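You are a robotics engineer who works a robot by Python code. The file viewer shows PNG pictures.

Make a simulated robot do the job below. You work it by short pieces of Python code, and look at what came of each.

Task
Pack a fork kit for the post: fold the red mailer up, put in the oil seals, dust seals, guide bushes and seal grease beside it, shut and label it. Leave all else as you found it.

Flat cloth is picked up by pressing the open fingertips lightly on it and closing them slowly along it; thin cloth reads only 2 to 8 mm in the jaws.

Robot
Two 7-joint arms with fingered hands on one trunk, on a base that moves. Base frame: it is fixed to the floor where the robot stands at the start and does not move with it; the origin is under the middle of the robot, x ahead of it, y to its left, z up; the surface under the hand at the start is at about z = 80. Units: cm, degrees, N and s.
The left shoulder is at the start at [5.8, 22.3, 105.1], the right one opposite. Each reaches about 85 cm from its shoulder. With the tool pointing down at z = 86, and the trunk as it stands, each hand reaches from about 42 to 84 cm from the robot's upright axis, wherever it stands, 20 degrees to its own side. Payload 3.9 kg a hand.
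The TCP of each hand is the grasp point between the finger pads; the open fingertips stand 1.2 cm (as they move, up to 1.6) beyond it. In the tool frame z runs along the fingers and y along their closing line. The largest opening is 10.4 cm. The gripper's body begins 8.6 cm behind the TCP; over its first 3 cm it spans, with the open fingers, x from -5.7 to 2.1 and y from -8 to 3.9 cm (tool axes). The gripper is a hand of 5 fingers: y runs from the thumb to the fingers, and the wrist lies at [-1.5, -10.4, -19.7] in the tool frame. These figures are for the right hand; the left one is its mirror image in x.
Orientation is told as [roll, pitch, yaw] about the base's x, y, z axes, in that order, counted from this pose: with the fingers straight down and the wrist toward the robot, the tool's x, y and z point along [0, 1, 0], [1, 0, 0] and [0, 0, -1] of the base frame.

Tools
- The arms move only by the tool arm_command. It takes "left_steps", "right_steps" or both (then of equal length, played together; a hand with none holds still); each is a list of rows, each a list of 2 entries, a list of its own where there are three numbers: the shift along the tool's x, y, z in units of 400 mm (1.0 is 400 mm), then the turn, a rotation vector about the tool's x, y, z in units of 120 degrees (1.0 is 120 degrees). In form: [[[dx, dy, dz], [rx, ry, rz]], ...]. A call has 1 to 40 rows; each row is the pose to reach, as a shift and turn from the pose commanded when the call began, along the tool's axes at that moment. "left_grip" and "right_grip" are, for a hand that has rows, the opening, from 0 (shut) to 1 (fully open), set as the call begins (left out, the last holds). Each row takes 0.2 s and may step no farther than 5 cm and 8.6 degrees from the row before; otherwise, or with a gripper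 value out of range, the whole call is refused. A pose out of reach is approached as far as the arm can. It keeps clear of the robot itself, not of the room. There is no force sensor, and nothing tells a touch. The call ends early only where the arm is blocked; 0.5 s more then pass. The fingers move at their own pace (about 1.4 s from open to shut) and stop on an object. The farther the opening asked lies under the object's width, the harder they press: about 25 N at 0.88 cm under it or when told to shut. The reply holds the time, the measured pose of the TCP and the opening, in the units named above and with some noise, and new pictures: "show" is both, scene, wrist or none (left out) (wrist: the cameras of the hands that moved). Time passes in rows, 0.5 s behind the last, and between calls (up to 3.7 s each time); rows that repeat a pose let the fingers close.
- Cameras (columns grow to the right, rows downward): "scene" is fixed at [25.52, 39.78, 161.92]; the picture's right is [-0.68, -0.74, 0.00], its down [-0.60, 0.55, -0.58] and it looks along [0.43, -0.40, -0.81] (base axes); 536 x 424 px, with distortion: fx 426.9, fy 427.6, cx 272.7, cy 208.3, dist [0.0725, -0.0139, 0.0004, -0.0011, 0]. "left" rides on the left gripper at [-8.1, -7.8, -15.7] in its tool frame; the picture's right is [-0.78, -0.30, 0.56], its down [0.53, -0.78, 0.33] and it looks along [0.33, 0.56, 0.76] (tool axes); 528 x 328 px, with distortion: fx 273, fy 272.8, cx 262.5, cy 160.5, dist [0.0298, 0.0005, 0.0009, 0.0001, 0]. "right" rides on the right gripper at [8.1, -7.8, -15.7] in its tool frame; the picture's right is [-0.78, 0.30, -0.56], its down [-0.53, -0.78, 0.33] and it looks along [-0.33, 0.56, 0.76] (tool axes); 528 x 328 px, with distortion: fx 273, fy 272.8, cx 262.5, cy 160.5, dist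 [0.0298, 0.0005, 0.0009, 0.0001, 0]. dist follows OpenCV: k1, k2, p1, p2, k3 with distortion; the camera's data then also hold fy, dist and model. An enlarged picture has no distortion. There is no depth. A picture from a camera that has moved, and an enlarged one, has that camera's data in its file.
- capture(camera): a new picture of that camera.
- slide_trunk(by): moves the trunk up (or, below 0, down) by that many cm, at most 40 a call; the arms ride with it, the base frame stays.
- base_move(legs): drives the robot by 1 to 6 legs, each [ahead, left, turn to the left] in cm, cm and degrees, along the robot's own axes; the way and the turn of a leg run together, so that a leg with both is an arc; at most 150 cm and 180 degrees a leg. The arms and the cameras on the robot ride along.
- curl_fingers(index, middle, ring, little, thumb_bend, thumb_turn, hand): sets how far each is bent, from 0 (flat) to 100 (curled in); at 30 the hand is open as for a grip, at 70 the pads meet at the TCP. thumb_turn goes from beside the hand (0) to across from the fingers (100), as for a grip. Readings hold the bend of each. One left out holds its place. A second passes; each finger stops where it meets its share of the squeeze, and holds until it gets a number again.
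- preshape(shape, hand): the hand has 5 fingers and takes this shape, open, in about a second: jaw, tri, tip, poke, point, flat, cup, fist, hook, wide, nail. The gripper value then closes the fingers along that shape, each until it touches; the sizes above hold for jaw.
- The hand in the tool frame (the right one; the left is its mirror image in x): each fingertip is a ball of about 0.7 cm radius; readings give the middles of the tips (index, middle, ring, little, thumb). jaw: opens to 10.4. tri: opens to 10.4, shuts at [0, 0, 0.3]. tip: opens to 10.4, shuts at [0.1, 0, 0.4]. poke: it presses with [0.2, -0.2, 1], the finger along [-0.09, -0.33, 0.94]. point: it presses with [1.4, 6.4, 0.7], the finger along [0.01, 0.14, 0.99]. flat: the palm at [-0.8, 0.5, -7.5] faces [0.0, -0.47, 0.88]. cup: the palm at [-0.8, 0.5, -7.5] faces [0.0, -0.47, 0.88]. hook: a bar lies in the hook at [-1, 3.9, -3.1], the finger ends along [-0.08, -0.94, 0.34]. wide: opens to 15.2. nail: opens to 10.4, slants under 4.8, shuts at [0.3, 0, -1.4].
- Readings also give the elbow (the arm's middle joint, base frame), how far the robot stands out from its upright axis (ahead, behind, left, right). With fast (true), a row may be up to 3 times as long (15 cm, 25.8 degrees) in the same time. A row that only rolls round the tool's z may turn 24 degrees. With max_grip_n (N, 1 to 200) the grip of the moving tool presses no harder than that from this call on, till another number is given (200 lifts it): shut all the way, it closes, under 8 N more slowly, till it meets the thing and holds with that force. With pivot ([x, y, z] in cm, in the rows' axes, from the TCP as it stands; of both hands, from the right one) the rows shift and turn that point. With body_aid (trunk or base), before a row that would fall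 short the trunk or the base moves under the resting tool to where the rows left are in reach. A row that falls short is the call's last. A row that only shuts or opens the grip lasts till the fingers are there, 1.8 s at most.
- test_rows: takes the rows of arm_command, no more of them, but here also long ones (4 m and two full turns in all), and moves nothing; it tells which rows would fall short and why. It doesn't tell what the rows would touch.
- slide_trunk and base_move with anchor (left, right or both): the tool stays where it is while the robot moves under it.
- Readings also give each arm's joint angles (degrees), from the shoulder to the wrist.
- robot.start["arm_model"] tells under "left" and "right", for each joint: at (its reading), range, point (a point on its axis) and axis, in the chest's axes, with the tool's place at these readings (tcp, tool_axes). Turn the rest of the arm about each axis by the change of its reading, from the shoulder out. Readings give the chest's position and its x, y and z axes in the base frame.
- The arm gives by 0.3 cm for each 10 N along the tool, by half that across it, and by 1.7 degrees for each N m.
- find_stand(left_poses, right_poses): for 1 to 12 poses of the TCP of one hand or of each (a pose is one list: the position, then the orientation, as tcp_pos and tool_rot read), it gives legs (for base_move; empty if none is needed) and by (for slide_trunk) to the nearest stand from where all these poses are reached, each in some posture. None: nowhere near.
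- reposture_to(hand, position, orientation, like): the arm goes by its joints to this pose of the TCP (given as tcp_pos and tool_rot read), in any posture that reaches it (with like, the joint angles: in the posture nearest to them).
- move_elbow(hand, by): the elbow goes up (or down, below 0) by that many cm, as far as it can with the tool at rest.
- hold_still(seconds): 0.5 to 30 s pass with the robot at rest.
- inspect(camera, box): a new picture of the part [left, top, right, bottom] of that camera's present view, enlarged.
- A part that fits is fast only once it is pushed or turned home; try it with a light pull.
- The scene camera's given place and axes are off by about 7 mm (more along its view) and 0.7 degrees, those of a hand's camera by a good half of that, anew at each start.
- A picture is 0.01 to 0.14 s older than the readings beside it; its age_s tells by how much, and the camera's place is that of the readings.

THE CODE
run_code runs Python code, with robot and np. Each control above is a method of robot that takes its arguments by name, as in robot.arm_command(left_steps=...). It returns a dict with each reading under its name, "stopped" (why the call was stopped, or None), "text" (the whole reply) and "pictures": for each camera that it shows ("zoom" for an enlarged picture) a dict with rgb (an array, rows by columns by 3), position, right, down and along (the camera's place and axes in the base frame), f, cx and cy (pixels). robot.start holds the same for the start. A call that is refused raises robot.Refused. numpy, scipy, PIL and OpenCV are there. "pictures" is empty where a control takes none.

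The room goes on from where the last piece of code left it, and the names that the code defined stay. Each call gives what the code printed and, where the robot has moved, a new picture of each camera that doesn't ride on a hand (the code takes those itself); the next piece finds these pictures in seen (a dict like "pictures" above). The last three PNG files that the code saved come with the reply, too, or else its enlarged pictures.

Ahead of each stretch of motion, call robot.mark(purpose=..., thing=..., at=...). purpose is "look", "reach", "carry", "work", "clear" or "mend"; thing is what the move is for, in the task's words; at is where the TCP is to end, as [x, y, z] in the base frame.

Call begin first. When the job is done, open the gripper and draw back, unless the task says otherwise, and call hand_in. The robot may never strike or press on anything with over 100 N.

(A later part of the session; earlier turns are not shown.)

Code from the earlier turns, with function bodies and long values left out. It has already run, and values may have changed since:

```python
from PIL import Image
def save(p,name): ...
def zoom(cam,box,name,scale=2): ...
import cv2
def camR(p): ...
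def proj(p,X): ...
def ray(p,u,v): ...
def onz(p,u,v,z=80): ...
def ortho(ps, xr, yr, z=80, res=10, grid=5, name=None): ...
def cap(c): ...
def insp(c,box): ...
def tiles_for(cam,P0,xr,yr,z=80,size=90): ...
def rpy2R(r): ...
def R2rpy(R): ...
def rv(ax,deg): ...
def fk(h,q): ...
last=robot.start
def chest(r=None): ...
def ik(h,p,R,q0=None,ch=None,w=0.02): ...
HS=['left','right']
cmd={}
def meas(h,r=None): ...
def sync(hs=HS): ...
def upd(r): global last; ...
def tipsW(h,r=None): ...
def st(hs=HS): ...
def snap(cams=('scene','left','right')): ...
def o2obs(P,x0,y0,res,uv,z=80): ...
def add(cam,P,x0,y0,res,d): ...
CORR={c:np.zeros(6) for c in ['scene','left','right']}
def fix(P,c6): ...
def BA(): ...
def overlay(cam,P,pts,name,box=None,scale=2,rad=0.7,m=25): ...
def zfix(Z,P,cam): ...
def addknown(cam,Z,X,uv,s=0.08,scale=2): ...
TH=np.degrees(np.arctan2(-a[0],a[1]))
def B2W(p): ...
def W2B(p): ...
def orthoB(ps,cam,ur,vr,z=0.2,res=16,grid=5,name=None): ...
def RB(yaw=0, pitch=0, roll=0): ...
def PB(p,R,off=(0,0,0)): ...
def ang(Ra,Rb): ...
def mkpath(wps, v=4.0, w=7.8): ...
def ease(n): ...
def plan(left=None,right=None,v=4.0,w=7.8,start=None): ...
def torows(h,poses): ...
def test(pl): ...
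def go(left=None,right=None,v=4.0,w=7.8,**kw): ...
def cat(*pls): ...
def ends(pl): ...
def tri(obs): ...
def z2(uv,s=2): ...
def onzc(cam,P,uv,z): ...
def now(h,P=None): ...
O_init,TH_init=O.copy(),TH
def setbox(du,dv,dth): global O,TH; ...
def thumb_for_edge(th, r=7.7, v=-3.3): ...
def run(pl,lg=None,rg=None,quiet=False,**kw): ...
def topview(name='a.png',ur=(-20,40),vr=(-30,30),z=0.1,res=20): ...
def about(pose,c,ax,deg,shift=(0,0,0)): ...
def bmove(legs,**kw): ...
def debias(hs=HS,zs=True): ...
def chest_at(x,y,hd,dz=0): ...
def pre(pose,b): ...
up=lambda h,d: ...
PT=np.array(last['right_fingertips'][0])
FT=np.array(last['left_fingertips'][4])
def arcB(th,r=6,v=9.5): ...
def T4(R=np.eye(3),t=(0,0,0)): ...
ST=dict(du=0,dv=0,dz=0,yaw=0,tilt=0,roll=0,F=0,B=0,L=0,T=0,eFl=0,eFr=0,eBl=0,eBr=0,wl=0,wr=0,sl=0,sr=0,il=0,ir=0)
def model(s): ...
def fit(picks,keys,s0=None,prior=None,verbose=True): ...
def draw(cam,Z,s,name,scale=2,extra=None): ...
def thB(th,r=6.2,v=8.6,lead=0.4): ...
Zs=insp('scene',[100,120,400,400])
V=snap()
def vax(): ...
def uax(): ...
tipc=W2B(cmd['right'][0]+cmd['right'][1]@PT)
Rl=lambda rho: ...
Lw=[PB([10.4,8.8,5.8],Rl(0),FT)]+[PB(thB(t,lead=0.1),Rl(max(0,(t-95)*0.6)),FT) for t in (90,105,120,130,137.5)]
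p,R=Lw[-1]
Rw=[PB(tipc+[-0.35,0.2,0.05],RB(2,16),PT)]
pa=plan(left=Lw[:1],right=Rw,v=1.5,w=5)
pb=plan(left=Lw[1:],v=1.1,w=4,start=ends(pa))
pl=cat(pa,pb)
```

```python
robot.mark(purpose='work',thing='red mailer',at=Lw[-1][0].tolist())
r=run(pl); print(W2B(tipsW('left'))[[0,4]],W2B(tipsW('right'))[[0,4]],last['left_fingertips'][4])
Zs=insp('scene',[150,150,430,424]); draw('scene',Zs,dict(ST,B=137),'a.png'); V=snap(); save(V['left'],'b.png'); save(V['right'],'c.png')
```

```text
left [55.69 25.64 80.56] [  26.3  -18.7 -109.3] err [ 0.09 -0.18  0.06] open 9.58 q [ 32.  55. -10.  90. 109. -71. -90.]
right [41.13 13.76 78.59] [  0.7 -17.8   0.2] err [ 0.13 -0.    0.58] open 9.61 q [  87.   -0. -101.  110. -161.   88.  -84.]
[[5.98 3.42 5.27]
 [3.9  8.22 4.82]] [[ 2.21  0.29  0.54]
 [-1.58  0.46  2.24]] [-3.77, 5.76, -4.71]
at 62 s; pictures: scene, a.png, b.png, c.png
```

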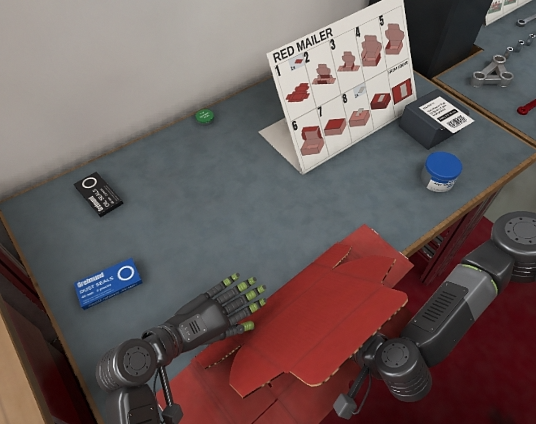

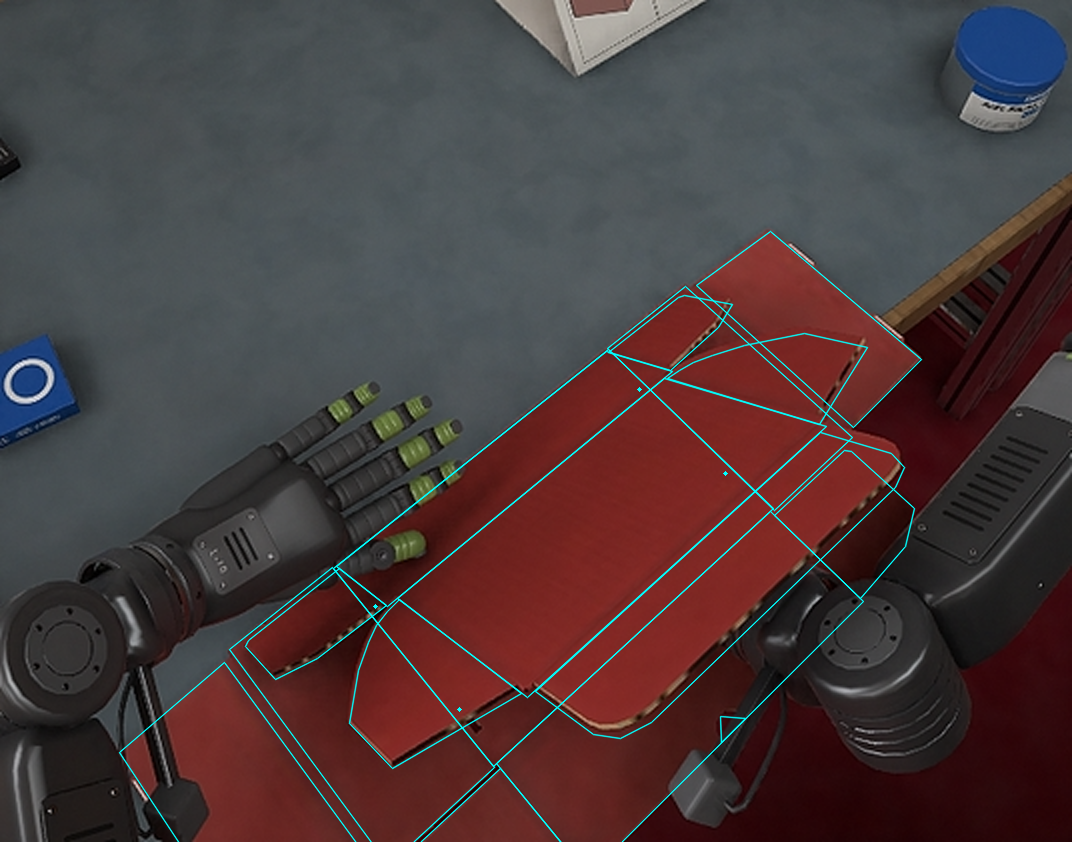

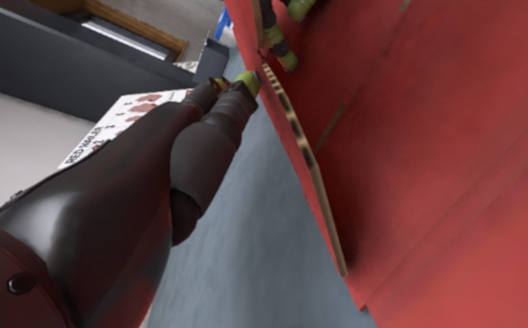

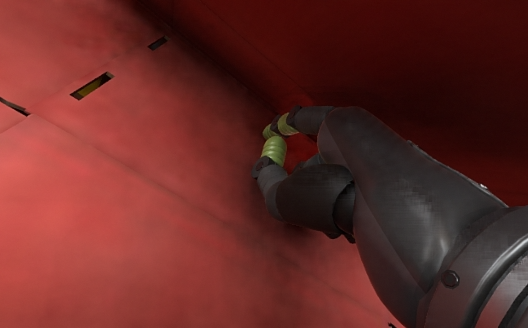

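```python
S_=fit([('scene',Zs,{('wl',6):(390,763),('wr',6):(863,340),('L',2):(525,691),('eBl',3):(273,674),('eBr',3):(730,301)})],['B','L'],s0=dict(ST,B=136))
robot.mark(purpose='clear',thing='red mailer',at=PB([10.3,9,6],Rl(0),FT)[0].tolist())
r=go(left=[PB(thB(118,lead=0.1),Rl(14),FT),PB(thB(100,lead=0.1),Rl(4),FT),PB([10.3,9,6],Rl(0),FT)],v=1.5,w=5)
Zs=insp('scene',[150,150,430,424]); draw('scene',Zs,dict(ST,B=88),'a.png'); V=snap(); save(V['left'],'b.png'); save(V['right'],'c.png')
```

```text
{'B': 134.24, 'L': 2.69} rms 0.055 max 0.09
left [59.85 25.97 79.35] [   0.2  -24.1 -100.4] err [-0.02 -0.12 -0.08] open 9.58 q [ 57.  44. -23.  55. 108. -93. -84.]
at 64 s; pictures: scene, a.png, b.png, c.png
```

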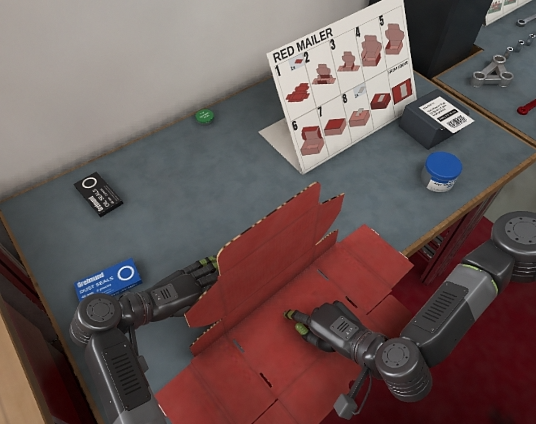

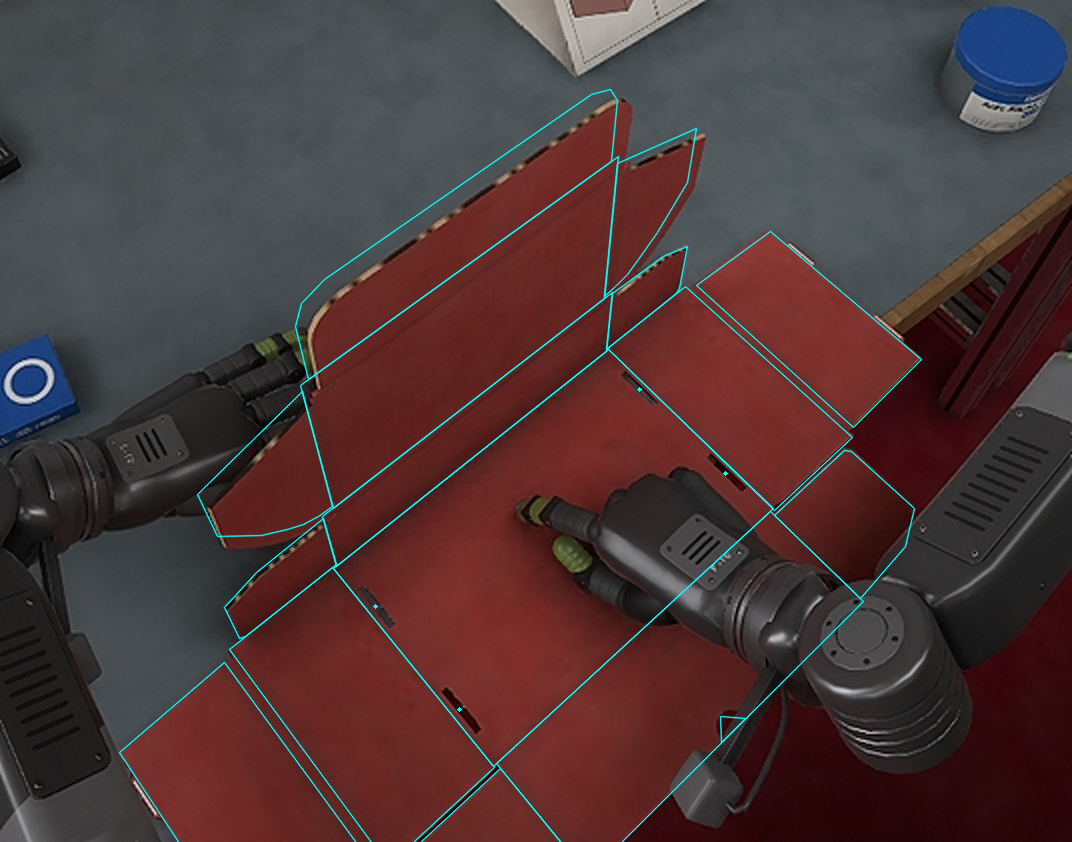

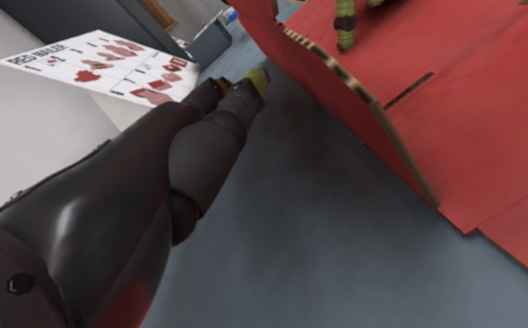

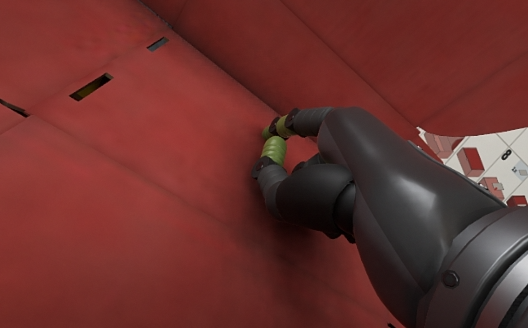

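```python
S_=fit([('scene',Zs,{('wl',6):(207,503),('wr',6):(705,135),('L',2):(311,395),('eBl',3):(227,609),('eBr',3):(688,248),('slotBl',0):(377,607),('slotFl',0):(461,710),('slotBr',0):(639,388),('slotFr',0):(727,472),('ir',1):(921,360),('ir',2):(769,232)})],['du','dv','yaw','B','L'],s0=dict(ST,B=90))
MCP=np.array([[0.5,2.6,-6.4],[-1.2,3.0,-6.4],[-2.8,2.5,-6.5],[-4.3,1.6,-7.0]]); LEN=np.array([[4.0,2.5,1.65],[4.4,2.7,1.7],[4.1,2.6,1.65],[3.3,2.0,1.6]])
def chain(base,L,tip,sign=1):
    d=np.array(tip)-base; D=np.hypot(d[1],d[2])
    def pts(b):
        a=np.cumsum([0,b,b*0.8]); return np.cumsum(L[:,None]*np.stack([np.cos(a),np.sin(a)],1),0)
    bs=np.linspace(0,1.9,96); b=bs[np.argmin([abs(np.linalg.norm(pts(b)[-1])-D) for b in bs])]
    q=pts(b*sign); rot=np.arctan2(d[2],d[1])-np.arctan2(q[-1,1],q[-1,0]); q=q@np.array([[np.cos(rot),np.sin(rot)],[-np.sin(rot),np.cos(rot)]])*D/np.linalg.norm(q[-1])
    f=np.cumsum(L)/L.sum(); return [base]+[base+np.array([d[0]*fi,a,b_]) for fi,(a,b_) in zip(f,q)]
def handspheres(h,tips):
    m=np.array([1,1,1.]) if h=='right' else np.array([-1,1,1.]); tips=np.array(tips)*m; S=[]
    def cap_(a,b,ra,rb,n,nm):
        for t in np.linspace(0,1,n): S.append((a+(b-a)*t,ra+(rb-ra)*t,nm))
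    for i,nm in enumerate(['index','middle','ring','little']):
        c=chain(MCP[i],LEN[i],tips[i]); cap_(c[0],c[1],1.1,0.95,4,nm+'1'); cap_(c[1],c[2],0.95,0.85,3,nm+'2'); cap_(c[2],c[3],0.85,0.72,3,nm+'3')
        cap_(MCP[i]+[0,-1,-0.6],np.array([-1.5+(MCP[i][0]+1.9)*0.7,-4.3,-11.3]),1.5,2.1,5,'palm')
    tb=np.array([0.6,-3.3,-10.0])
    if tips[4][0]>3: c=[tb+[1,0,0],np.array([3.3,0.3,-7.4]),np.array([3.9,3.4,-5.7]),tips[4]]
    else: c=chain(tb,np.array([5.0,3.6,2.4]),tips[4],sign=-1)
    cap_(c[0],c[1],1.8,1.5,4,'thumb1'); cap_(c[1],c[2],1.3,1.0,4,'thumb2'); cap_(c[2],c[3],1.0,0.8,3,'thumb3')
    W=np.array([-1.5,-10.4,-19.7]); cap_(W+np.array([0,.6,.8])*9,W+np.array([0,.6,.8])*4.5,3.0,4.0,3,'flange'); S.append((W,5.6,'wrist'))
    C=np.array([8.1,-7.8,-15.7]); S.append((C+np.array([0.33,-.56,-.76])*1.2,2.3,'cam')); cap_(C+[-1,-1,-1],W+np.array([3,2.4,3.2]),0.9,0.9,4,'camarm')
    return np.array([s[0] for s in S])*m,np.array([s[1] for s in S]),[s[2] for s in S]
def polydist(X,poly):
    n=np.cross(poly[1]-poly[0],poly[2]-poly[0])
    if len(poly)>4: n=np.cross(poly[len(poly)//2]-poly[0],poly[-1]-poly[0])
    n/=np.linalg.norm(n); dn=(X-poly[0])@n; Xp=X-np.outer(dn,n); de=np.full(len(X),1e9); sg=[]
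    for a,b in zip(poly,np.roll(poly,-1,0)):
        t=np.clip((X-a)@(b-a)/((b-a)@(b-a)),0,1); de=np.minimum(de,np.linalg.norm(X-a-np.outer(t,b-a),axis=1)); sg.append(np.cross(b-a,Xp-a)@n)
    sg=np.array(sg); ins=(sg>=0).all(0)|(sg<=0).all(0); return np.where(ins,np.abs(dn),de)
Qi=rv([0,0,1],TH_init)
def W2I(p): return (np.asarray(p,float)-O_init)@Qi
def I2W(p): return np.asarray(p,float)@Qi.T+O_init
def boxdist(X,lo,hi):
    q=np.maximum(np.array(lo)-X,X-np.array(hi)); return np.linalg.norm(np.maximum(q,0),axis=1)+np.minimum(q.max(1),0)
OBST={'table':([-17.4,-75,-5],[47.5,37,0]),'cabinet':([-19,41.5,-60],[52,120,9.3]),'wall':([52,-200,-10],[60,200,100]),'tub':([-12,-53,0],[-2,-43,8.5]),'dispenser':([-2,-69,0],[13,-53,8.5]),'dust':([10.9,20,0],[19,32.6,2.5])}
def clear(h,pose,tips,s=None,skip=(),k=4):
    C,r,nm=handspheres(h,tips); X=C@pose[1].T+pose[0]; out={}
    items=[(n,polydist(X,p)-0.08) for n,p in model(s).items() if len(p)>3] if s else []
    items+=[(n,boxdist(W2I(X),*b)) for n,b in OBST.items()]
    for n,d in items:
        d=d-r
        for j in np.argsort(d):
            if (n,nm[j]) in skip: continue
            out[n+':'+nm[j]]=round(float(d[j]),1); break
    return dict(sorted(out.items(),key=lambda a:a[1])[:k])
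def handhand(pl_,tl,pr_,tr):
    Cl,rl,nl=handspheres('left',tl); Cr,rr,nr=handspheres('right',tr)
    D=np.linalg.norm((Cl@pl_[1].T+pl_[0])[:,None]-(Cr@pr_[1].T+pr_[0])[None],axis=2)-rl[:,None]-rr[None]; i,j=np.unravel_index(D.argmin(),D.shape); return nl[i],nr[j],round(float(D[i,j]),1)
def drawhand(cam,Z,h,name,scale=2):
    im=cv2.resize(np.asarray(Z['rgb']).astype('uint8'),None,fx=scale,fy=scale,interpolation=cv2.INTER_CUBIC); Zf=fix(Z,CORR[cam])
    for hh in h:
        C,r,nm=handspheres(hh,last[hh+'_fingertips']); p,R=meas(hh); X=C@R.T+p
        for x,rr,u in zip(X,r,(proj(Zf,X)+.5)*scale):
            if abs(u).max()<5000: cv2.circle(im,(int(u[0]),int(u[1])),int(rr/np.linalg.norm(x-Zf['position'])*Z['f']*scale),(255,255,0),1)
    Image.fromarray(im).save(name)
drawhand('scene',insp('scene',[270,280,440,424]),['right'],'a.png'); drawhand('scene',insp('scene',[60,240,240,400]),['left'],'b.png'); drawhand('left',insp('left',[250,0,450,124]),['right'],'c.png')
```

```text
{'du': -0.02, 'dv': -0.05, 'yaw': 0.06, 'B': 89.31, 'L': 1.09} rms 0.048 max 0.1
at 64 s; pictures: a.png, b.png, c.png
```

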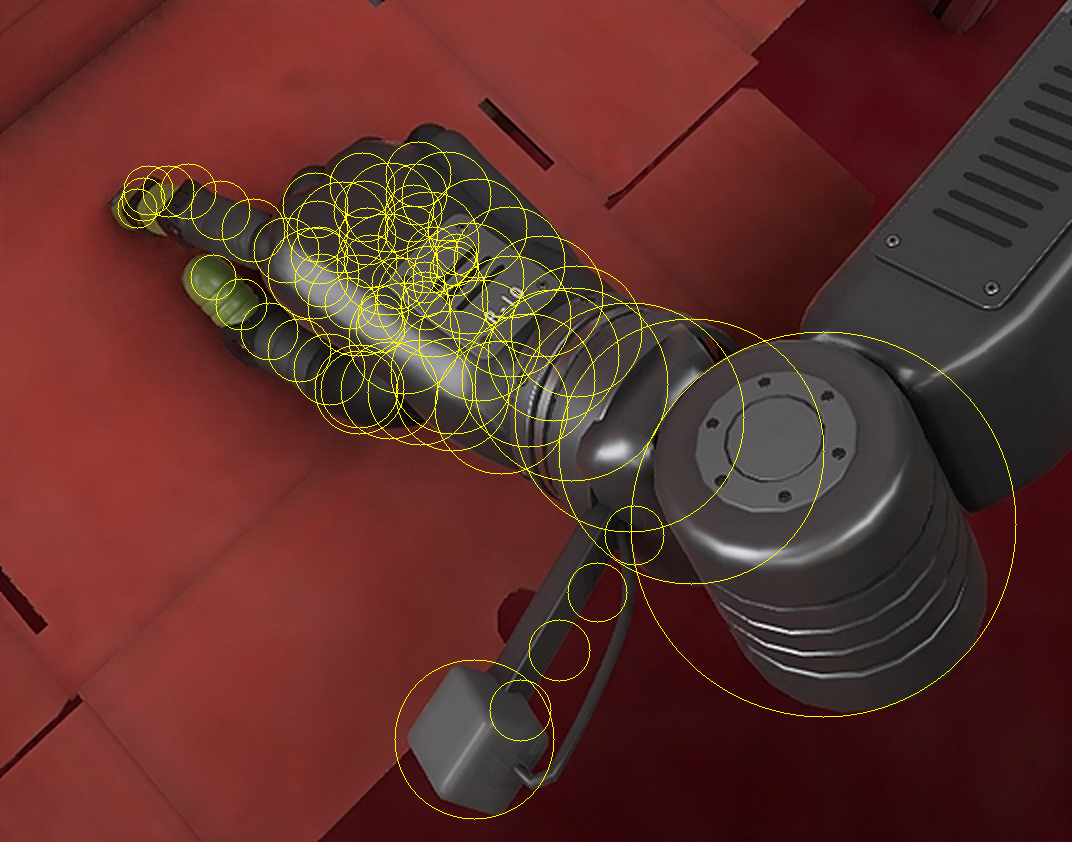

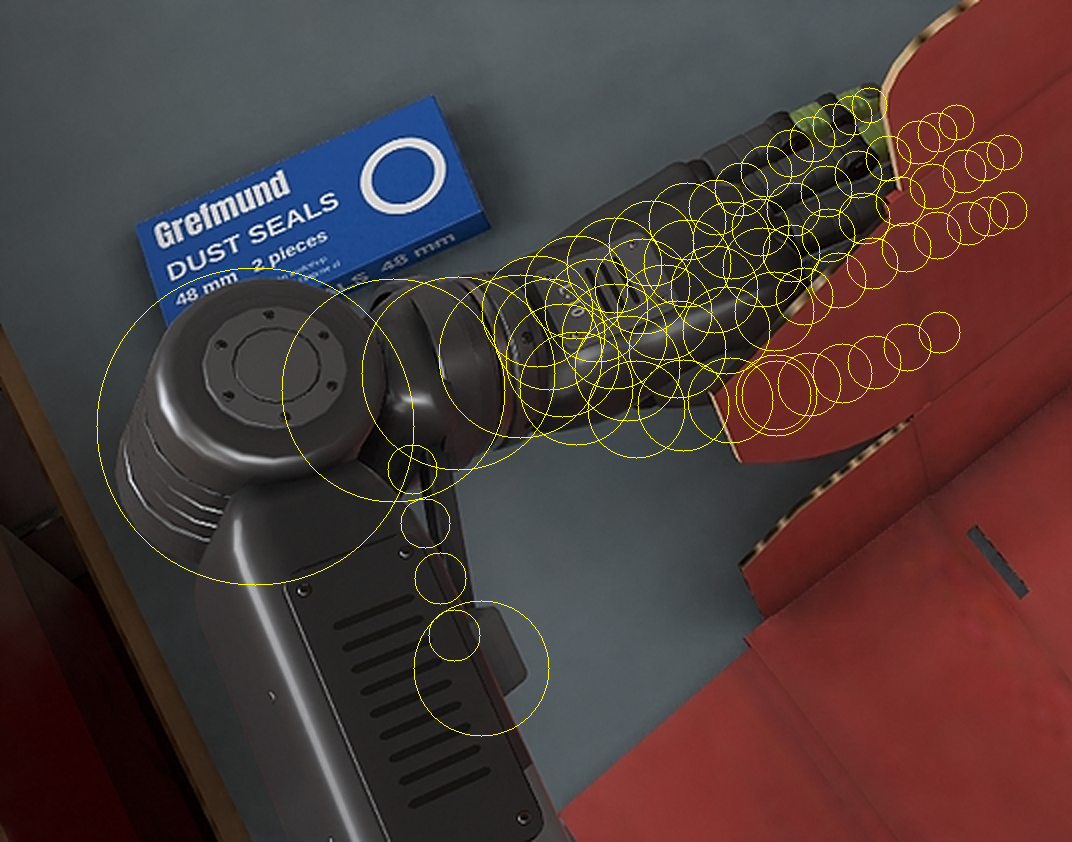

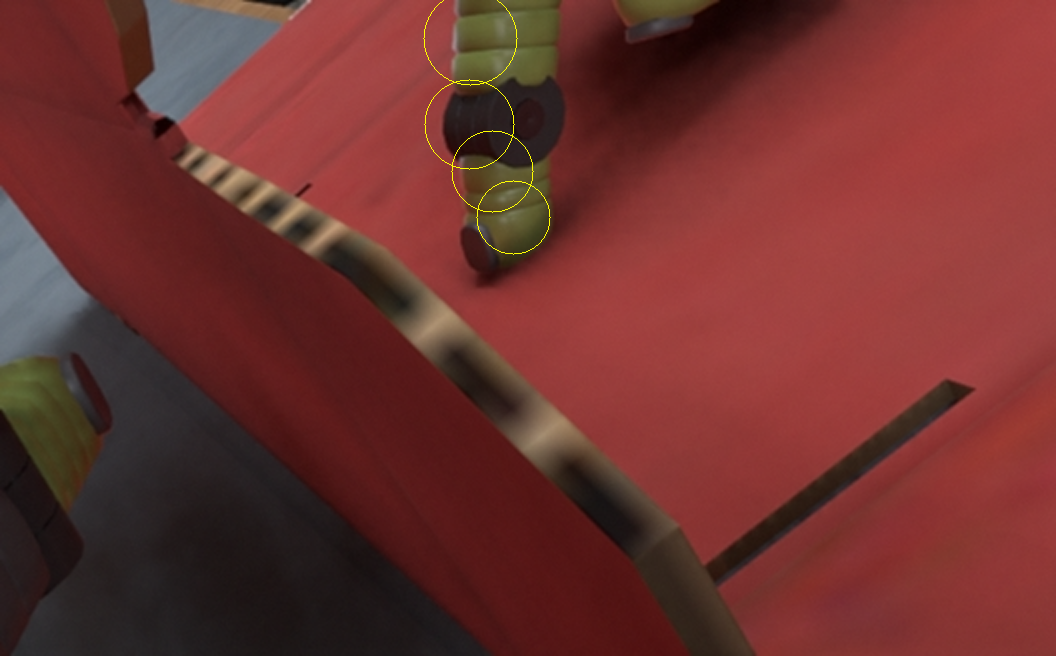

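```python
_hs=handspheres
def handspheres(h,tips):
    C,r,nm=_hs(h,tips); m=1 if h=='right' else -1
    E=np.array([[-4.5*m,1.3-t*5.0,-7.4-t*3.8] for t in np.linspace(0,1,4)])
    return np.r_[C,E],np.r_[r,[1.4]*4],nm+['palm']*4
SI={'right':[[1.12,9.57,-2.48],[-0.95,-0.68,-5.81],[-2.39,-1.01,-6.28],[-3.66,-1.01,-6.69],[1.9,3.4,-2.8]]}
SI['left']=(np.array(SI['right'])*[-1,1,1]).tolist(); IX={h:np.array(SI[h][0]) for h in HS}
def tipF(th,r=6.3,v=1.5,d=0.7):
    t=np.radians(th); return [-7.68-r*np.cos(t)-d*np.sin(t),v,0.1+r*np.sin(t)-d*np.cos(t)]
hold=PB([1.2,3.5,0.3],RB(-85,-20),IX['left'])
b=(-16.6,16.8,-2); ch=chest_at(*b)
print('hold',clear('left',hold,SI['left'],dict(ST,B=90,F=136),skip={('base','index3'),('table','index3')}),ik('left',*hold,ch=ch)[:2])
seq=[('F',dict(F=t),PB(tipF(t),RB(y,p),IX['right'])) for t,y,p in [(0,25,30),(45,22,22),(90,20,10),(135,20,-8)]]
def tipE(which,sg,ph,r=5.8,z=4.3,d=0.75):
    t=np.radians(ph); k=1 if which=='B' else -1
    return [k*(7.68-r*np.sin(t)+d*np.cos(t)),sg*(11.75+r*np.cos(t)+d*np.sin(t)),z]
seq+=[('eF',dict(F=90,eFr=t),PB(tipE('F',-1,t),RB(y,0),IX['right'])) for t,y in [(0,45),(45,60),(90,80),(137,95)]]
seq+=[('eB',dict(F=90,eFr=92,eBr=t),PB(tipE('B',-1,t),RB(y,0),IX['right'])) for t,y in [(0,92),(45,90),(90,80),(137,70)]]
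for q in ([90,20,-100,120,-150,80,-90],[90,20,-100,120,30,-80,90]):
    print()
    for n,s,pose in seq:
        q,e,pts=ik('right',*pose,q0=q,ch=ch); print(n,q.round(0),round(e,2),pts[3].round(0),clear('right',pose,SI['right'],dict(ST,B=90,**s),k=3,skip={(p,'index3') for p in ('F','eFr','eBr')}),handhand(hold,SI['left'],pose,SI['right']))
```

```text
hold {'B:palm': -0.1, 'L:palm': -0.1, 'wl:palm': 0.0, 'eBl:palm': 0.5} (array([ 83.91,  13.46, -53.02,  49.02,  70.39, -93.94, -56.26]), np.float64(0.0007750836454568903))

F [ 117.   -8. -147.  130. -164.   87.  -31.] 5.42 [ 20.  -1. 113.] {'F:index2': -0.7, 'eFr:palm': 5.1, 'base:index3': 5.5} ('index3', 'index3', 13.9)
F [ 130.   -2. -147.  135. -164.   72.  -30.] 1.72 [ 17.  -4. 120.] {'F:index2': 0.2, 'base:index3': 5.5, 'eFr:palm': 6.3} ('index2', 'index3', 12.8)
F [ 132.   17. -136.  129. -146.   52.  -60.] 0.0 [ 15. -14. 121.] {'F:index2': 1.0, 'base:index3': 5.5, 'eFr:palm': 7.5} ('index1', 'index3', 9.2)
F [ 129.   20. -126.  109. -101.   46. -106.] 0.0 [ 16. -16. 120.] {'F:index2': 1.3, 'base:index3': 4.1, 'table:index3': 4.5} ('index2', 'index3', 4.8)
eF [ 137.   62. -144.  118.  -91.   29. -172.] 1.45 [  1. -34. 114.] {'eFr:index2': 0.5, 'sr:index3': 3.4, 'ir:index3': 4.4} ('index3', 'index3', 22.1)
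eF [ 135.   50. -147.  111.  -96.   18. -172.] 7.11 [  6. -31. 116.] {'eFr:index2': 0.9, 'ir:middle1': 3.3, 'sr:index3': 3.4} ('index3', 'index3', 19.5)
eF [ 129.   40. -147.  105. -107.    8. -172.] 12.6 [ 11. -27. 117.] {'eFr:index2': 0.9, 'ir:middle1': 3.3, 'base:index3': 3.4} ('index3', 'index3', 15.3)
eF [ 127.   34. -147.  104. -115.    2. -172.] 15.1 [ 13. -24. 117.] {'eFr:index2': 0.7, 'wr:palm': 3.3, 'sr:middle1': 3.3} ('index3', 'index3', 11.5)
eB [  95.   17. -147.    2. -164.  -88. -109.] 7.27 [ 19. -15. 101.] {'eBr:index2': -0.0, 'sr:index3': 3.4, 'table:middle1': 3.5} ('index3', 'index3', 21.2)
eB [  94.   17. -147.    2. -164.  -93. -106.] 5.38 [ 19. -15. 101.] {'eBr:index2': 0.7, 'ir:middle1': 3.3, 'sr:index3': 3.4} ('index3', 'index3', 19.0)
eB [  94.   14. -147.    2. -164.  -92.  -96.] 6.03 [ 20. -13. 100.] {'eBr:index2': 0.9, 'eFr:index2': 2.2, 'ir:middle1': 3.3} ('index3', 'index3', 15.1)
eB [  94.   10. -147.    2. -164.  -87.  -86.] 7.63 [ 20. -11. 100.] {'eBr:index2': 0.8, 'eFr:thumb3': 1.3, 'wr:palm': 2.0} ('index3', 'index3', 10.9)

F [  77.   36. -116.  130.  -21.  -74.  100.] 0.0 [ 13. -24.  94.] {'F:index2': -0.7, 'eFr:palm': 5.1, 'base:index3': 5.5} ('index3', 'index3', 13.9)
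F [  87.   35. -108.  136.    4.  -79.   95.] 0.0 [ 15. -24.  98.] {'F:index2': 0.2, 'base:index3': 5.5, 'eFr:palm': 6.3} ('index2', 'index3', 12.8)
F [ 97.  34. -99. 129.  35. -75.  85.] 0.0 [ 16. -23. 104.] {'F:index2': 1.0, 'base:index3': 5.5, 'eFr:palm': 7.5} ('index1', 'index3', 9.2)
F [100.  29. -91. 109.  65. -75.  64.] 0.0 [ 17. -21. 105.] {'F:index2': 1.3, 'base:index3': 4.1, 'table:index3': 4.5} ('index2', 'index3', 4.8)
eF [ 92.  72. -88. 115.  87. -49.  -2.] 0.0 [ -1. -36. 104.] {'eFr:index2': 0.5, 'sr:index3': 3.4, 'ir:index3': 4.4} ('index3', 'index3', 22.1)
eF [ 90.  60. -83.  93. 104. -57. -33.] 0.0 [  5. -34. 102.] {'eFr:index2': 0.9, 'ir:middle1': 3.3, 'sr:index3': 3.4} ('index3', 'index3', 19.5)
eF [ 90.  43. -79.  68. 113. -71. -61.] 0.0 [ 12. -27. 101.] {'eFr:index2': 0.9, 'ir:middle1': 3.3, 'base:index3': 3.4} ('index3', 'index3', 15.3)
eF [ 91.  31. -79.  55. 115. -80. -75.] 0.0 [ 16. -22. 101.] {'eFr:index2': 0.7, 'wr:palm': 3.3, 'sr:middle1': 3.3} ('index3', 'index3', 11.5)
eB [  96.   16.  -78.    7.  114.  -88. -101.] 4.85 [ 20. -14. 104.] {'eBr:index2': -0.0, 'sr:index3': 3.4, 'table:middle1': 3.5} ('index3', 'index3', 21.2)
eB [ 96.  16. -79.   8. 116. -92. -99.] 1.03 [ 20. -14. 103.] {'eBr:index2': 0.7, 'ir:middle1': 3.3, 'sr:index3': 3.4} ('index3', 'index3', 19.0)
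eB [ 91.  35. -80.  53. 115. -75. -68.] 0.0 [ 15. -24. 102.] {'eBr:index2': 0.9, 'eFr:index2': 2.2, 'ir:middle1': 3.3} ('index3', 'index3', 15.1)
eB [ 92.  37. -82.  65. 110. -64. -48.] 0.0 [ 15. -24. 102.] {'eBr:index2': 0.8, 'eFr:thumb3': 1.3, 'wr:palm': 2.0} ('index3', 'index3', 10.9)
at 64 s; pictures: none, as the robot has not moved
```

```python
b=(-13.6,16.7,-2); ch=chest_at(*b)
hold=PB([1.0,3.5,0.3],RB(-80,-20),IX['left'])
print('hold',clear('left',hold,SI['left'],dict(ST,B=90,F=136),skip={('base','index3'),('table','index3')}),ik('left',*hold,ch=ch)[:2])
seq=[('F',dict(F=t),PB(tipF(t),RB(y,p),IX['right'])) for t,y,p in [(0,35,35),(20,33,30),(45,30,22),(90,25,10),(135,22,-8)]]
seq+=[('eF',dict(F=90,eFr=t),PB(tipE('F',-1,t),RB(y,0),IX['right'])) for t,y in [(0,45),(45,60),(90,75),(137,85)]]
seq+=[('eB',dict(F=90,eFr=92,eBr=t),PB(tipE('B',-1,t),RB(y,0),IX['right'])) for t,y in [(0,80),(45,82),(90,80),(137,70)]]
q=[90,20,-100,120,30,-80,90]
for n,s,pose in seq:
    q,e,pts=ik('right',*pose,q0=q,ch=ch); print(n,q.round(0),round(e,2),pts[3].round(0),pts[5].round(0),clear('right',pose,SI['right'],dict(ST,B=90,**s),k=3,skip={(p,'index3') for p in ('F','eFr','eBr')}))
Lw=[PB([11.5,19,7],RB(-90,12),FT),PB([10,28,14],RB(-75,0),FT)]
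Rw=[PB([1.5,0,2.5],RB(3,14),PT),PB([-4,-14,16],RB(20,10),PT)]
pl=plan(left=Lw,right=Rw); test(pl)
for a,c in zip(pl['left'],pl['right']): print(clear('left',a,last['left_fingertips'],dict(ST,B=90),k=2),clear('right',c,last['right_fingertips'],dict(ST,B=90),k=2))
```

```text
hold {'F:thumb2': 0.3, 'eFl:thumb2': 0.3, 'B:palm': 0.7, 'L:palm': 0.7} (array([ 77.53,  19.49, -49.92,  67.36,  68.72, -96.77, -42.52]), np.float64(0.0008468014610604381))
F [  74.   44. -118.  129.  -36.  -60.  102.] 0.0 [ 12. -28.  93.] [10.  0. 82.] {'F:index2': -0.6, 'eFr:palm': 3.4, 'base:index3': 5.5}
F [  80.   43. -117.  136.  -22.  -65.   97.] 0.0 [ 14. -27.  96.] [10.  1. 87.] {'F:index2': -0.2, 'eFr:palm': 3.9, 'base:index3': 5.5}
F [  89.   41. -113.  140.    1.  -70.   92.] 0.01 [ 16. -26. 100.] [11.  3. 93.] {'F:index2': 0.2, 'eFr:palm': 4.8, 'base:index3': 5.5}
F [ 101.   36. -104.  134.   34.  -71.   86.] 0.0 [ 18. -24. 106.] [ 17.   5. 100.] {'F:index2': 0.9, 'base:index3': 5.5, 'eFr:palm': 6.6}
F [105.  30. -97. 115.  66. -72.  68.] 0.0 [ 20. -21. 108.] [ 26.   8. 105.] {'F:index2': 1.3, 'base:index3': 4.1, 'table:index3': 4.5}
eF [ 99.  76. -97. 121.  86. -47.   1.] 0.0 [ -0. -37. 105.] [ 23. -18. 102.] {'eFr:index2': 0.5, 'sr:index3': 3.4, 'ir:index3': 4.4}
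eF [ 95.  65. -91. 101. 105. -52. -31.] 0.0 [  6. -35. 104.] [ 32. -20. 102.] {'eFr:index2': 0.9, 'ir:middle1': 3.3, 'sr:index3': 3.4}
eF [ 93.  51. -87.  83. 114. -62. -51.] 0.0 [ 12. -31. 103.] [ 39. -17. 102.] {'eFr:index2': 0.9, 'ir:middle1': 3.3, 'base:index3': 3.4}
eF [ 93.  44. -86.  79. 116. -66. -58.] 0.0 [ 15. -28. 103.] [ 42. -13. 102.] {'eFr:index2': 0.6, 'F:thumb3': 3.1, 'sr:middle1': 3.3}
eB [ 95.  24. -83.  21. 121. -84. -86.] 0.01 [ 21. -18. 103.] [ 51. -23. 102.] {'eBr:index2': -0.3, 'sr:index3': 3.4, 'table:middle1': 3.5}
eB [ 93.  38. -83.  49. 120. -77. -75.] 0.0 [ 18. -25. 102.] [ 48. -22. 102.] {'eBr:index2': 0.6, 'ir:middle1': 3.3, 'sr:index3': 3.4}
eB [ 93.  42. -85.  65. 118. -70. -63.] 0.0 [ 16. -27. 102.] [ 45. -18. 102.] {'eBr:index2': 0.9, 'eFr:index2': 2.2, 'ir:middle1': 3.3}
eB [ 94.  42. -87.  75. 111. -59. -44.] 0.0 [ 16. -27. 103.] [ 43. -13. 102.] {'eBr:index2': 0.8, 'eFr:thumb3': 1.3, 'wr:palm': 2.0}
every row is in reach
left fingertips at the last pose, as now bent (base frame): [[59.4, 39.3, 91.8], [61.7, 38.8, 91.2], [63.6, 40.1, 91.7], [65.3, 42.7, 92.9], [55.5, 42.5, 94.0]]
right fingertips at the last pose, as now bent (base frame): [[40.0, 1.0, 95.9], [33.3, -3.8, 100.4], [33.4, -5.2, 100.8], [33.7, -6.5, 101.2], [36.5, 0.2, 98.0]]
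{'B:thumb3': 1.9, 'eBl:thumb3': 2.1} {'base:index3': 0.4, 'table:index3': 0.6}
{'eBl:thumb3': 2.4, 'B:thumb3': 2.9} {'base:index3': 3.0, 'table:index3': 3.2}
{'eBl:thumb3': 2.7, 'cabinet:wrist': 3.0} {'base:index3': 5.9, 'table:index3': 6.1}
{'eBl:thumb3': 3.2, 'cabinet:flange': 4.1} {'L:index2': 8.5, 'base:index3': 8.6}
{'cabinet:flange': 4.8, 'eBl:thumb3': 5.0} {'L:index2': 9.5, 'B:index3': 10.4}
{'cabinet:palm': 6.1, 'eBl:index3': 7.2} {'L:index2': 10.3, 'wr:index2': 10.4}
{'cabinet:palm': 7.1, 'eBl:index3': 8.5} {'wr:index2': 10.8, 'L:index2': 10.9}
{'cabinet:palm': 7.6, 'wl:index3': 9.0} {'wr:index2': 11.0, 'L:index2': 11.5}
at 64 s; pictures: scene
```

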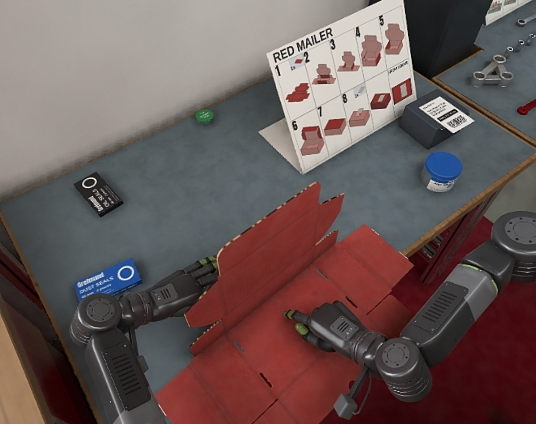

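```python
def legto(b):
    x0,y0,h0=last['robot x, y, heading']; t=b[2]-h0; d=rv([0,0,1],-(h0+t/2))@[b[0]-x0,b[1]-y0,0]
    k=1 if abs(t)<1e-6 else np.radians(t/2)/np.sin(np.radians(t/2)); return [float(d[0]*k),float(d[1]*k),float(t)]
Lw=[PB([11.5,19,8],RB(-90,12),FT),PB([9,27,18],RB(-78,-8),FT)]
Rw=[PB([1.5,0,2.5],RB(3,14),PT),PB([-4,-18,18],RB(20,10),PT)]
robot.mark(purpose='clear',thing='red mailer',at=Lw[-1][0].tolist())
r=go(left=Lw,right=Rw)
if not r.get('stopped'):
    robot.mark(purpose='reach',thing='red mailer',at=hold[0].tolist())
    bmove([legto((-14.6,16.7,-2))]); debias()
    upd(robot.curl_fingers(index=0,hand='right'))
    upd(robot.curl_fingers(index=0,middle=99,ring=99,little=99,thumb_bend=97,thumb_turn=70,hand='left'))
    print(last['left_fingertips'],last['right_fingertips'])
    Zs=insp('scene',[150,150,430,424]); draw('scene',Zs,dict(ST,B=89.3,L=1),'a.png')
```

```text
left [57.45 48.58 94.3 ] [  0.3   7.9 -80.1] err [-0.03  0.12  0.2 ] open 9.58 q [  73.   69.  -27.   67.   93. -108.  -63.]
right [34.31 -6.35 96.55] [  0.1 -10.1  18. ] err [-0.24 -0.06 -0.24] open 9.62 q [ 103.   46.  -74.  132. -112.   70. -128.]
base [-14.54, 16.95, -2.1]
left [33.05 69.09 94.22] [  0.3   7.9 -62. ] err [ 0.09 -0.3   0.12] open 9.58 q [  73.   69.  -27.   66.   93. -108.  -63.]
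right [28.28  9.71 96.57] [ -0.1 -10.2  36. ] err [-0.11 -0.51 -0.22] open 9.62 q [ 103.   46.  -74.  132. -112.   70. -128.]
debias left [ 0.19 -0.31  0.16]
debias right [-0.16 -0.48 -0.27]
[[-1.07, 9.64, -2.44], [1.07, 5.72, 1.16], [3.39, 4.89, 0.37], [6.0, 3.99, -1.55], [-4.17, 3.77, -4.39]] [[1.28, 9.57, -2.43], [-0.95, -0.68, -5.81], [-2.39, -1.01, -6.28], [-3.66, -1.01, -6.69], [1.75, 3.17, -2.79]]
at 71 s; pictures: scene, a.png
```

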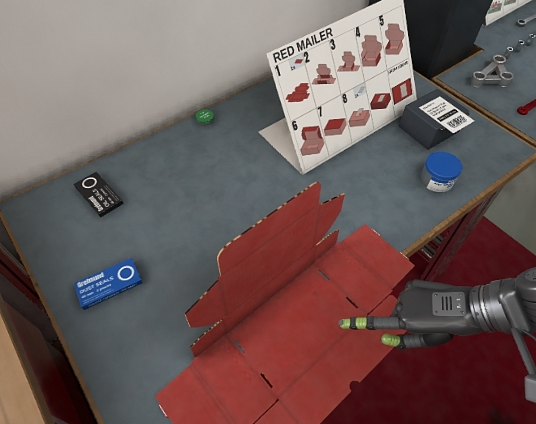

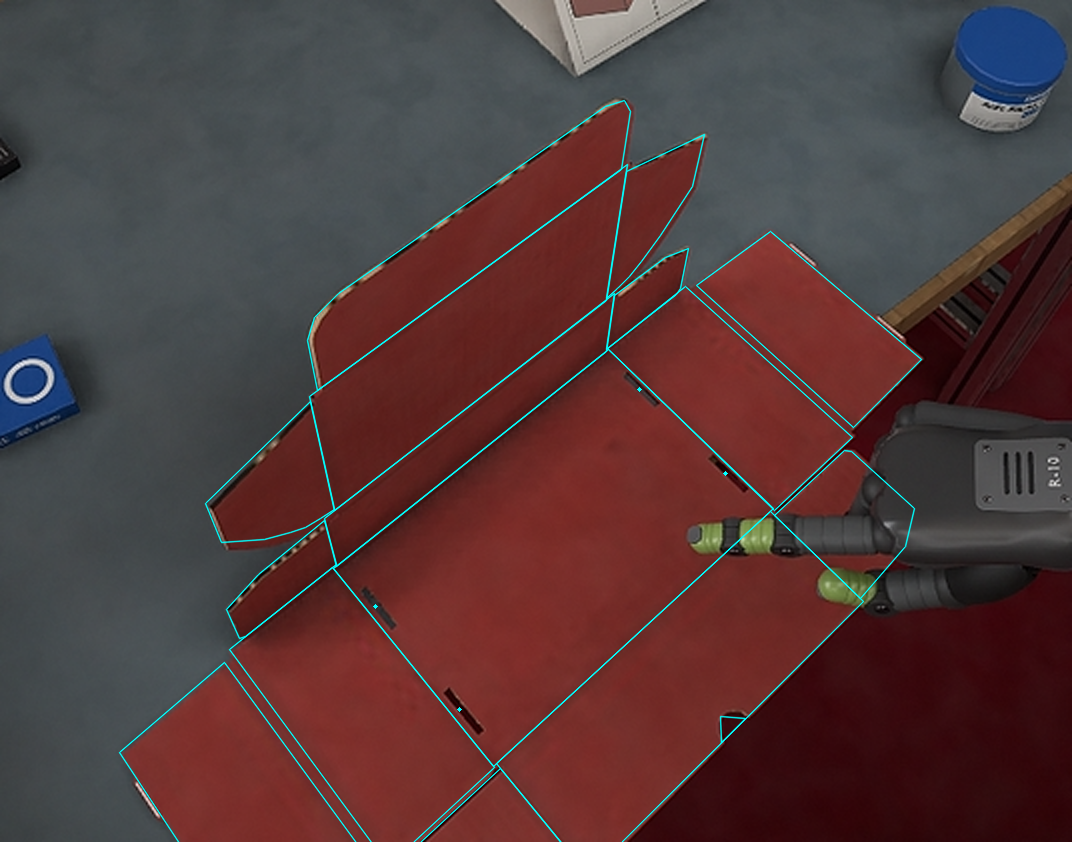

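```python
tg=PB([-15,-4,19],RB(35,18),IX['right']); q,e,pts=ik('right',*tg,q0=[90,42,-113,138,20,-68,92]); print(q,e,tg[0])
robot.mark(purpose='reach',thing='red mailer',at=tg[0].tolist())
try:
    r=upd(robot.reposture_to(hand='right',position=tg[0].tolist(),orientation=R2rpy(tg[1]).tolist(),like=q.tolist())); cmd['right']=tg; st(); print(r['text'][:300]); print(last['left_fingertips'],last['right_fingertips'])
except robot.Refused as e: print('refused',e)
```

```text
[108.23  60.18 -86.11 144.    59.16 -59.36  59.24] 1.8228199201039497 [23.38  5.92 93.68]
refused it found no way there; nothing moved
at 71 s; pictures: scene
```

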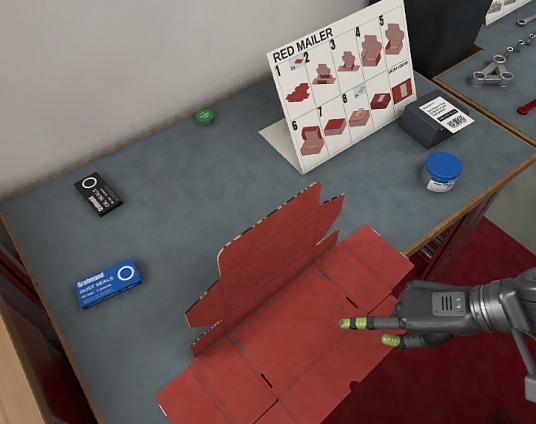

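```python
for tip,y,p in [([-13,-2,14],40,25),([-14,-6,12],40,30),([-12,-10,12],35,35),([-10,-8,14],45,30),([-15,0,8],40,30)]:
    tg=PB(tip,RB(y,p),IX['right']); q,e,pts=ik('right',*tg,q0=[90,42,-113,130,20,-68,92]); q2,e2,_=ik('right',*tg); print(tip,tg[0],q.round(0),round(e,2),q2.round(0),round(e2,2))
```

```text
[-13, -2, 14] [26.5   7.77 87.71] [ 106.   59. -108.  144.   22.  -45.   75.] 0.01 [  79.   60.  -78.  144. -149.   51. -122.] 0.01
[-14, -6, 12] [25.83  4.16 85.07] [  97.   70. -110.  144.    4.  -35.   78.] 0.01 [  41.   66.  -48.  144. -153.   41. -136.] 0.01
[-12, -10, 12] [27.8   0.89 84.48] [  90.   75. -108.  141.  -12.  -32.   89.] 0.01 [  16.   60.  -23.  141. -153.   37. -147.] 0.01
[-10, -8, 14] [30.25  1.63 87.07] [ 113.   71. -120.  133.   21.  -17.   66.] 0.0 [  80.   73.  -82.  133. -137.   23. -141.] 0.0
[-15, 0, 8] [25.02 10.18 81.07] [  89.   54. -111.  142.   -9.  -50.   88.] 0.01 [  18.   36.  -33.  142. -158.   57. -161.] 0.02
at 71 s; pictures: none, as the robot has not moved
```

```python
tg=PB([-11,-8,14],RB(45,30),IX['right']); q,e,pts=ik('right',*tg,q0=[105,65,-115,135,20,-25,70]); print(q,e,tg[0])
robot.mark(purpose='reach',thing='red mailer',at=tg[0].tolist())
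try:
    r=upd(robot.reposture_to(hand='right',position=tg[0].tolist(),orientation=R2rpy(tg[1]).tolist(),like=q.tolist())); cmd['right']=tg; st(); print(r['text'][:100]); print(last['left_fingertips'],last['right_fingertips'],last['right_elbow'])
except robot.Refused as e: print('refused',e)
```

```text
[ 110.98   72.83 -117.3   135.12   22.26  -18.65   63.85] 0.003037340028066634 [29.25  1.66 87.07]
left [33.18 69.06 94.32] [  0.3   7.9 -62. ] err [ 0.03 -0.02  0.06] open 4.92 q [  73.   69.  -27.   66.   93. -108.  -63.]
right [29.19  1.71 87.13] [  0.  -29.9  43.3] err [-0.06  0.05  0.06] open 5.07 q [ 108.   74. -114.  135.   25.  -19.   61.]
clock: 75.8
left_tcp_pos: [33.18, 69.06, 94.32]
left_tool_rot: [0.3, 7.9, -62.0]
left_opening: 4.92

[[-1.07, 9.64, -2.44], [0.86, -1.88, -4.01], [2.37, -1.18, -6.01], [4.14, -1.16, -6.58], [-2.42, 3.32, -3.09]] [[1.28, 9.57, -2.43], [-0.95, -0.68, -5.81], [-2.39, -1.01, -6.28], [-3.66, -1.01, -6.69], [1.75, 3.17, -2.79]] [0.07, -36.92, 106.17]
at 76 s; pictures: scene
```

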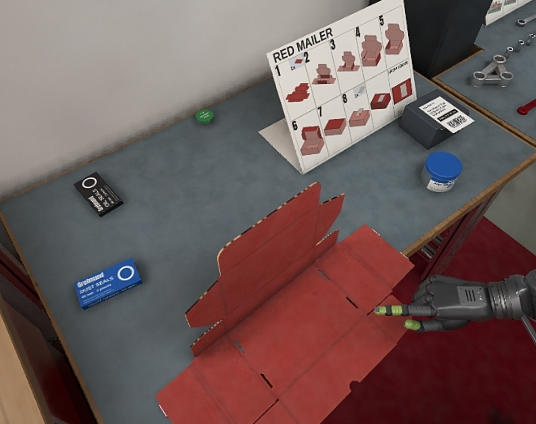

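```python
for h in HS: SI[h]=last[h+'_fingertips']; IX[h]=np.array(SI[h][0])
def check(pl,s,tips=None,skip=(),k=2,thr=1.5):
    for i in range(len(next(iter(pl.values())))):
        si=s(i) if callable(s) else s; o=[]
        for h in pl:
            c=clear(h,pl[h][i],(tips or {}).get(h,last[h+'_fingertips']),si,skip=skip,k=k); c={a:b for a,b in c.items() if b<thr}
            if c: o.append((h[0],c))
        P2={h:(pl[h][i] if h in pl else cmd[h]) for h in HS}
        hh=handhand(P2['left'],(tips or {}).get('left',last['left_fingertips']),P2['right'],(tips or {}).get('right',last['right_fingertips']))
        if hh[2]<2.5: o.append(hh)
        if o: print(i,o)
hold=PB([1.3,3.5,0.1],RB(-83,-21),IX['left'])
print(clear('left',hold,SI['left'],dict(ST,B=90,F=136),skip={('base','index3'),('table','index3')}))
Lw=[PB([-1,16,12],RB(-72,-12),IX['left']),PB([1.2,4,3.5],RB(-83,-21),IX['left'])]
Rw=[PB([-16,-1,7],RB(37,32),IX['right']),PB([-17.2,0.5,1],RB(34,35),IX['right']),PB([-16.6,1,-1.5],RB(34,35),IX['right'])]
pa=plan(left=Lw,right=Rw); pb=plan(left=[hold],right=[PB([-15.5,1.3,-1.6],RB(34,35),IX['right']),PB([-13.8,1.8,-1.2],RB(34,35),IX['right'])],v=1.0,start=ends(pa))
pl=cat(pa,pb); check(pl,dict(ST,B=90)); 
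Fw=[PB(tipF(t,v=2),RB(y,p),IX['right']) for t,y,p in [(5,34,34),(20,33,30),(45,31,22),(70,28,15),(90,26,9),(112,24,0),(135,22,-8)]]
pf=plan(right=Fw,v=1.6,w=5,start=ends(pl)); test(pl); test({'right':pl['right']+pf['right']})
```

```text
{'B:palm': 0.1, 'L:palm': 0.1, 'wl:palm': 0.2, 'base:index2': 0.5}
9 [('l', {'wl:palm': 1.3}), ('r', {'F:index3': 1.0})]
10 [('l', {'wl:palm': 0.6, 'L:palm': 0.8}), ('r', {'F:index3': 0.9})]
11 [('l', {'L:palm': 0.2, 'wl:palm': 0.2}), ('r', {'F:index3': 1.2})]
12 [('l', {'L:palm': 0.2, 'wl:palm': 0.2}), ('r', {'F:index3': 1.0})]
13 [('l', {'L:palm': 0.2, 'wl:palm': 0.3}), ('r', {'F:index3': 0.7})]
14 [('l', {'base:index3': -0.3, 'table:index3': -0.1}), ('r', {'F:index2': 0.3})]
15 [('l', {'base:index3': -0.8, 'table:index3': -0.6}), ('r', {'F:index2': 0.1})]
every row is in reach
left fingertips at the last pose, as now bent (base frame): [[45.7, 18.3, 80.2], [46.9, 28.6, 85.7], [48.5, 27.4, 87.4], [50.2, 27.3, 87.9], [43.9, 23.9, 83.0]]
right fingertips at the last pose, as now bent (base frame): [[31.2, 17.1, 78.8], [23.6, 9.7, 75.7], [23.9, 8.3, 75.9], [24.4, 7.0, 76.2], [26.2, 14.7, 75.3]]
every row is in reach
right fingertips at the last pose, as now bent (base frame): [[41.2, 17.0, 85.0], [32.9, 11.6, 89.8], [33.1, 10.2, 90.4], [33.7, 9.0, 90.8], [35.0, 15.4, 86.2]]
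at 76 s; pictures: scene
```

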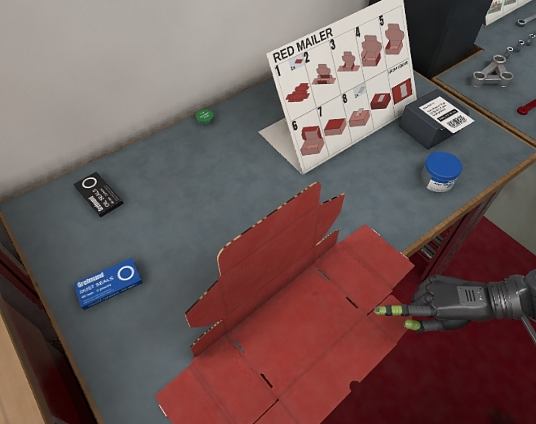

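```python
robot.mark(purpose='reach',thing='red mailer',at=pl['right'][-1][0].tolist())
r=run(pl); print(W2B(tipsW('left'))[0],W2B(tipsW('right'))[0],last['left_fingertips'][0],last['right_elbow'])
Zs=insp('scene',[150,150,430,424]); draw('scene',Zs,dict(ST,B=89.3,L=1),'a.png'); V=snap(); save(V['left'],'b.png'); save(V['right'],'c.png')
```

```text
left [46.02 28.04 81.71] [  0.2  19.8 -85.3] err [-0.39 -0.33  0.43] open 4.95 q [ 81.  19. -54.  63.  73. -94. -47.]
right [26.14 12.6  71.23] [ -0.3 -34.8  32.4] err [-0.2  -0.07 -0.09] open 5.07 q [  62.   45. -105.  127.  -35.  -55.   94.]
[0.72 3.03 0.75] [-13.99   1.76  -1.32] [-1.18, 9.73, -2.49] [8.66, -28.25, 89.93]
at 79 s; pictures: scene, a.png, b.png, c.png
```

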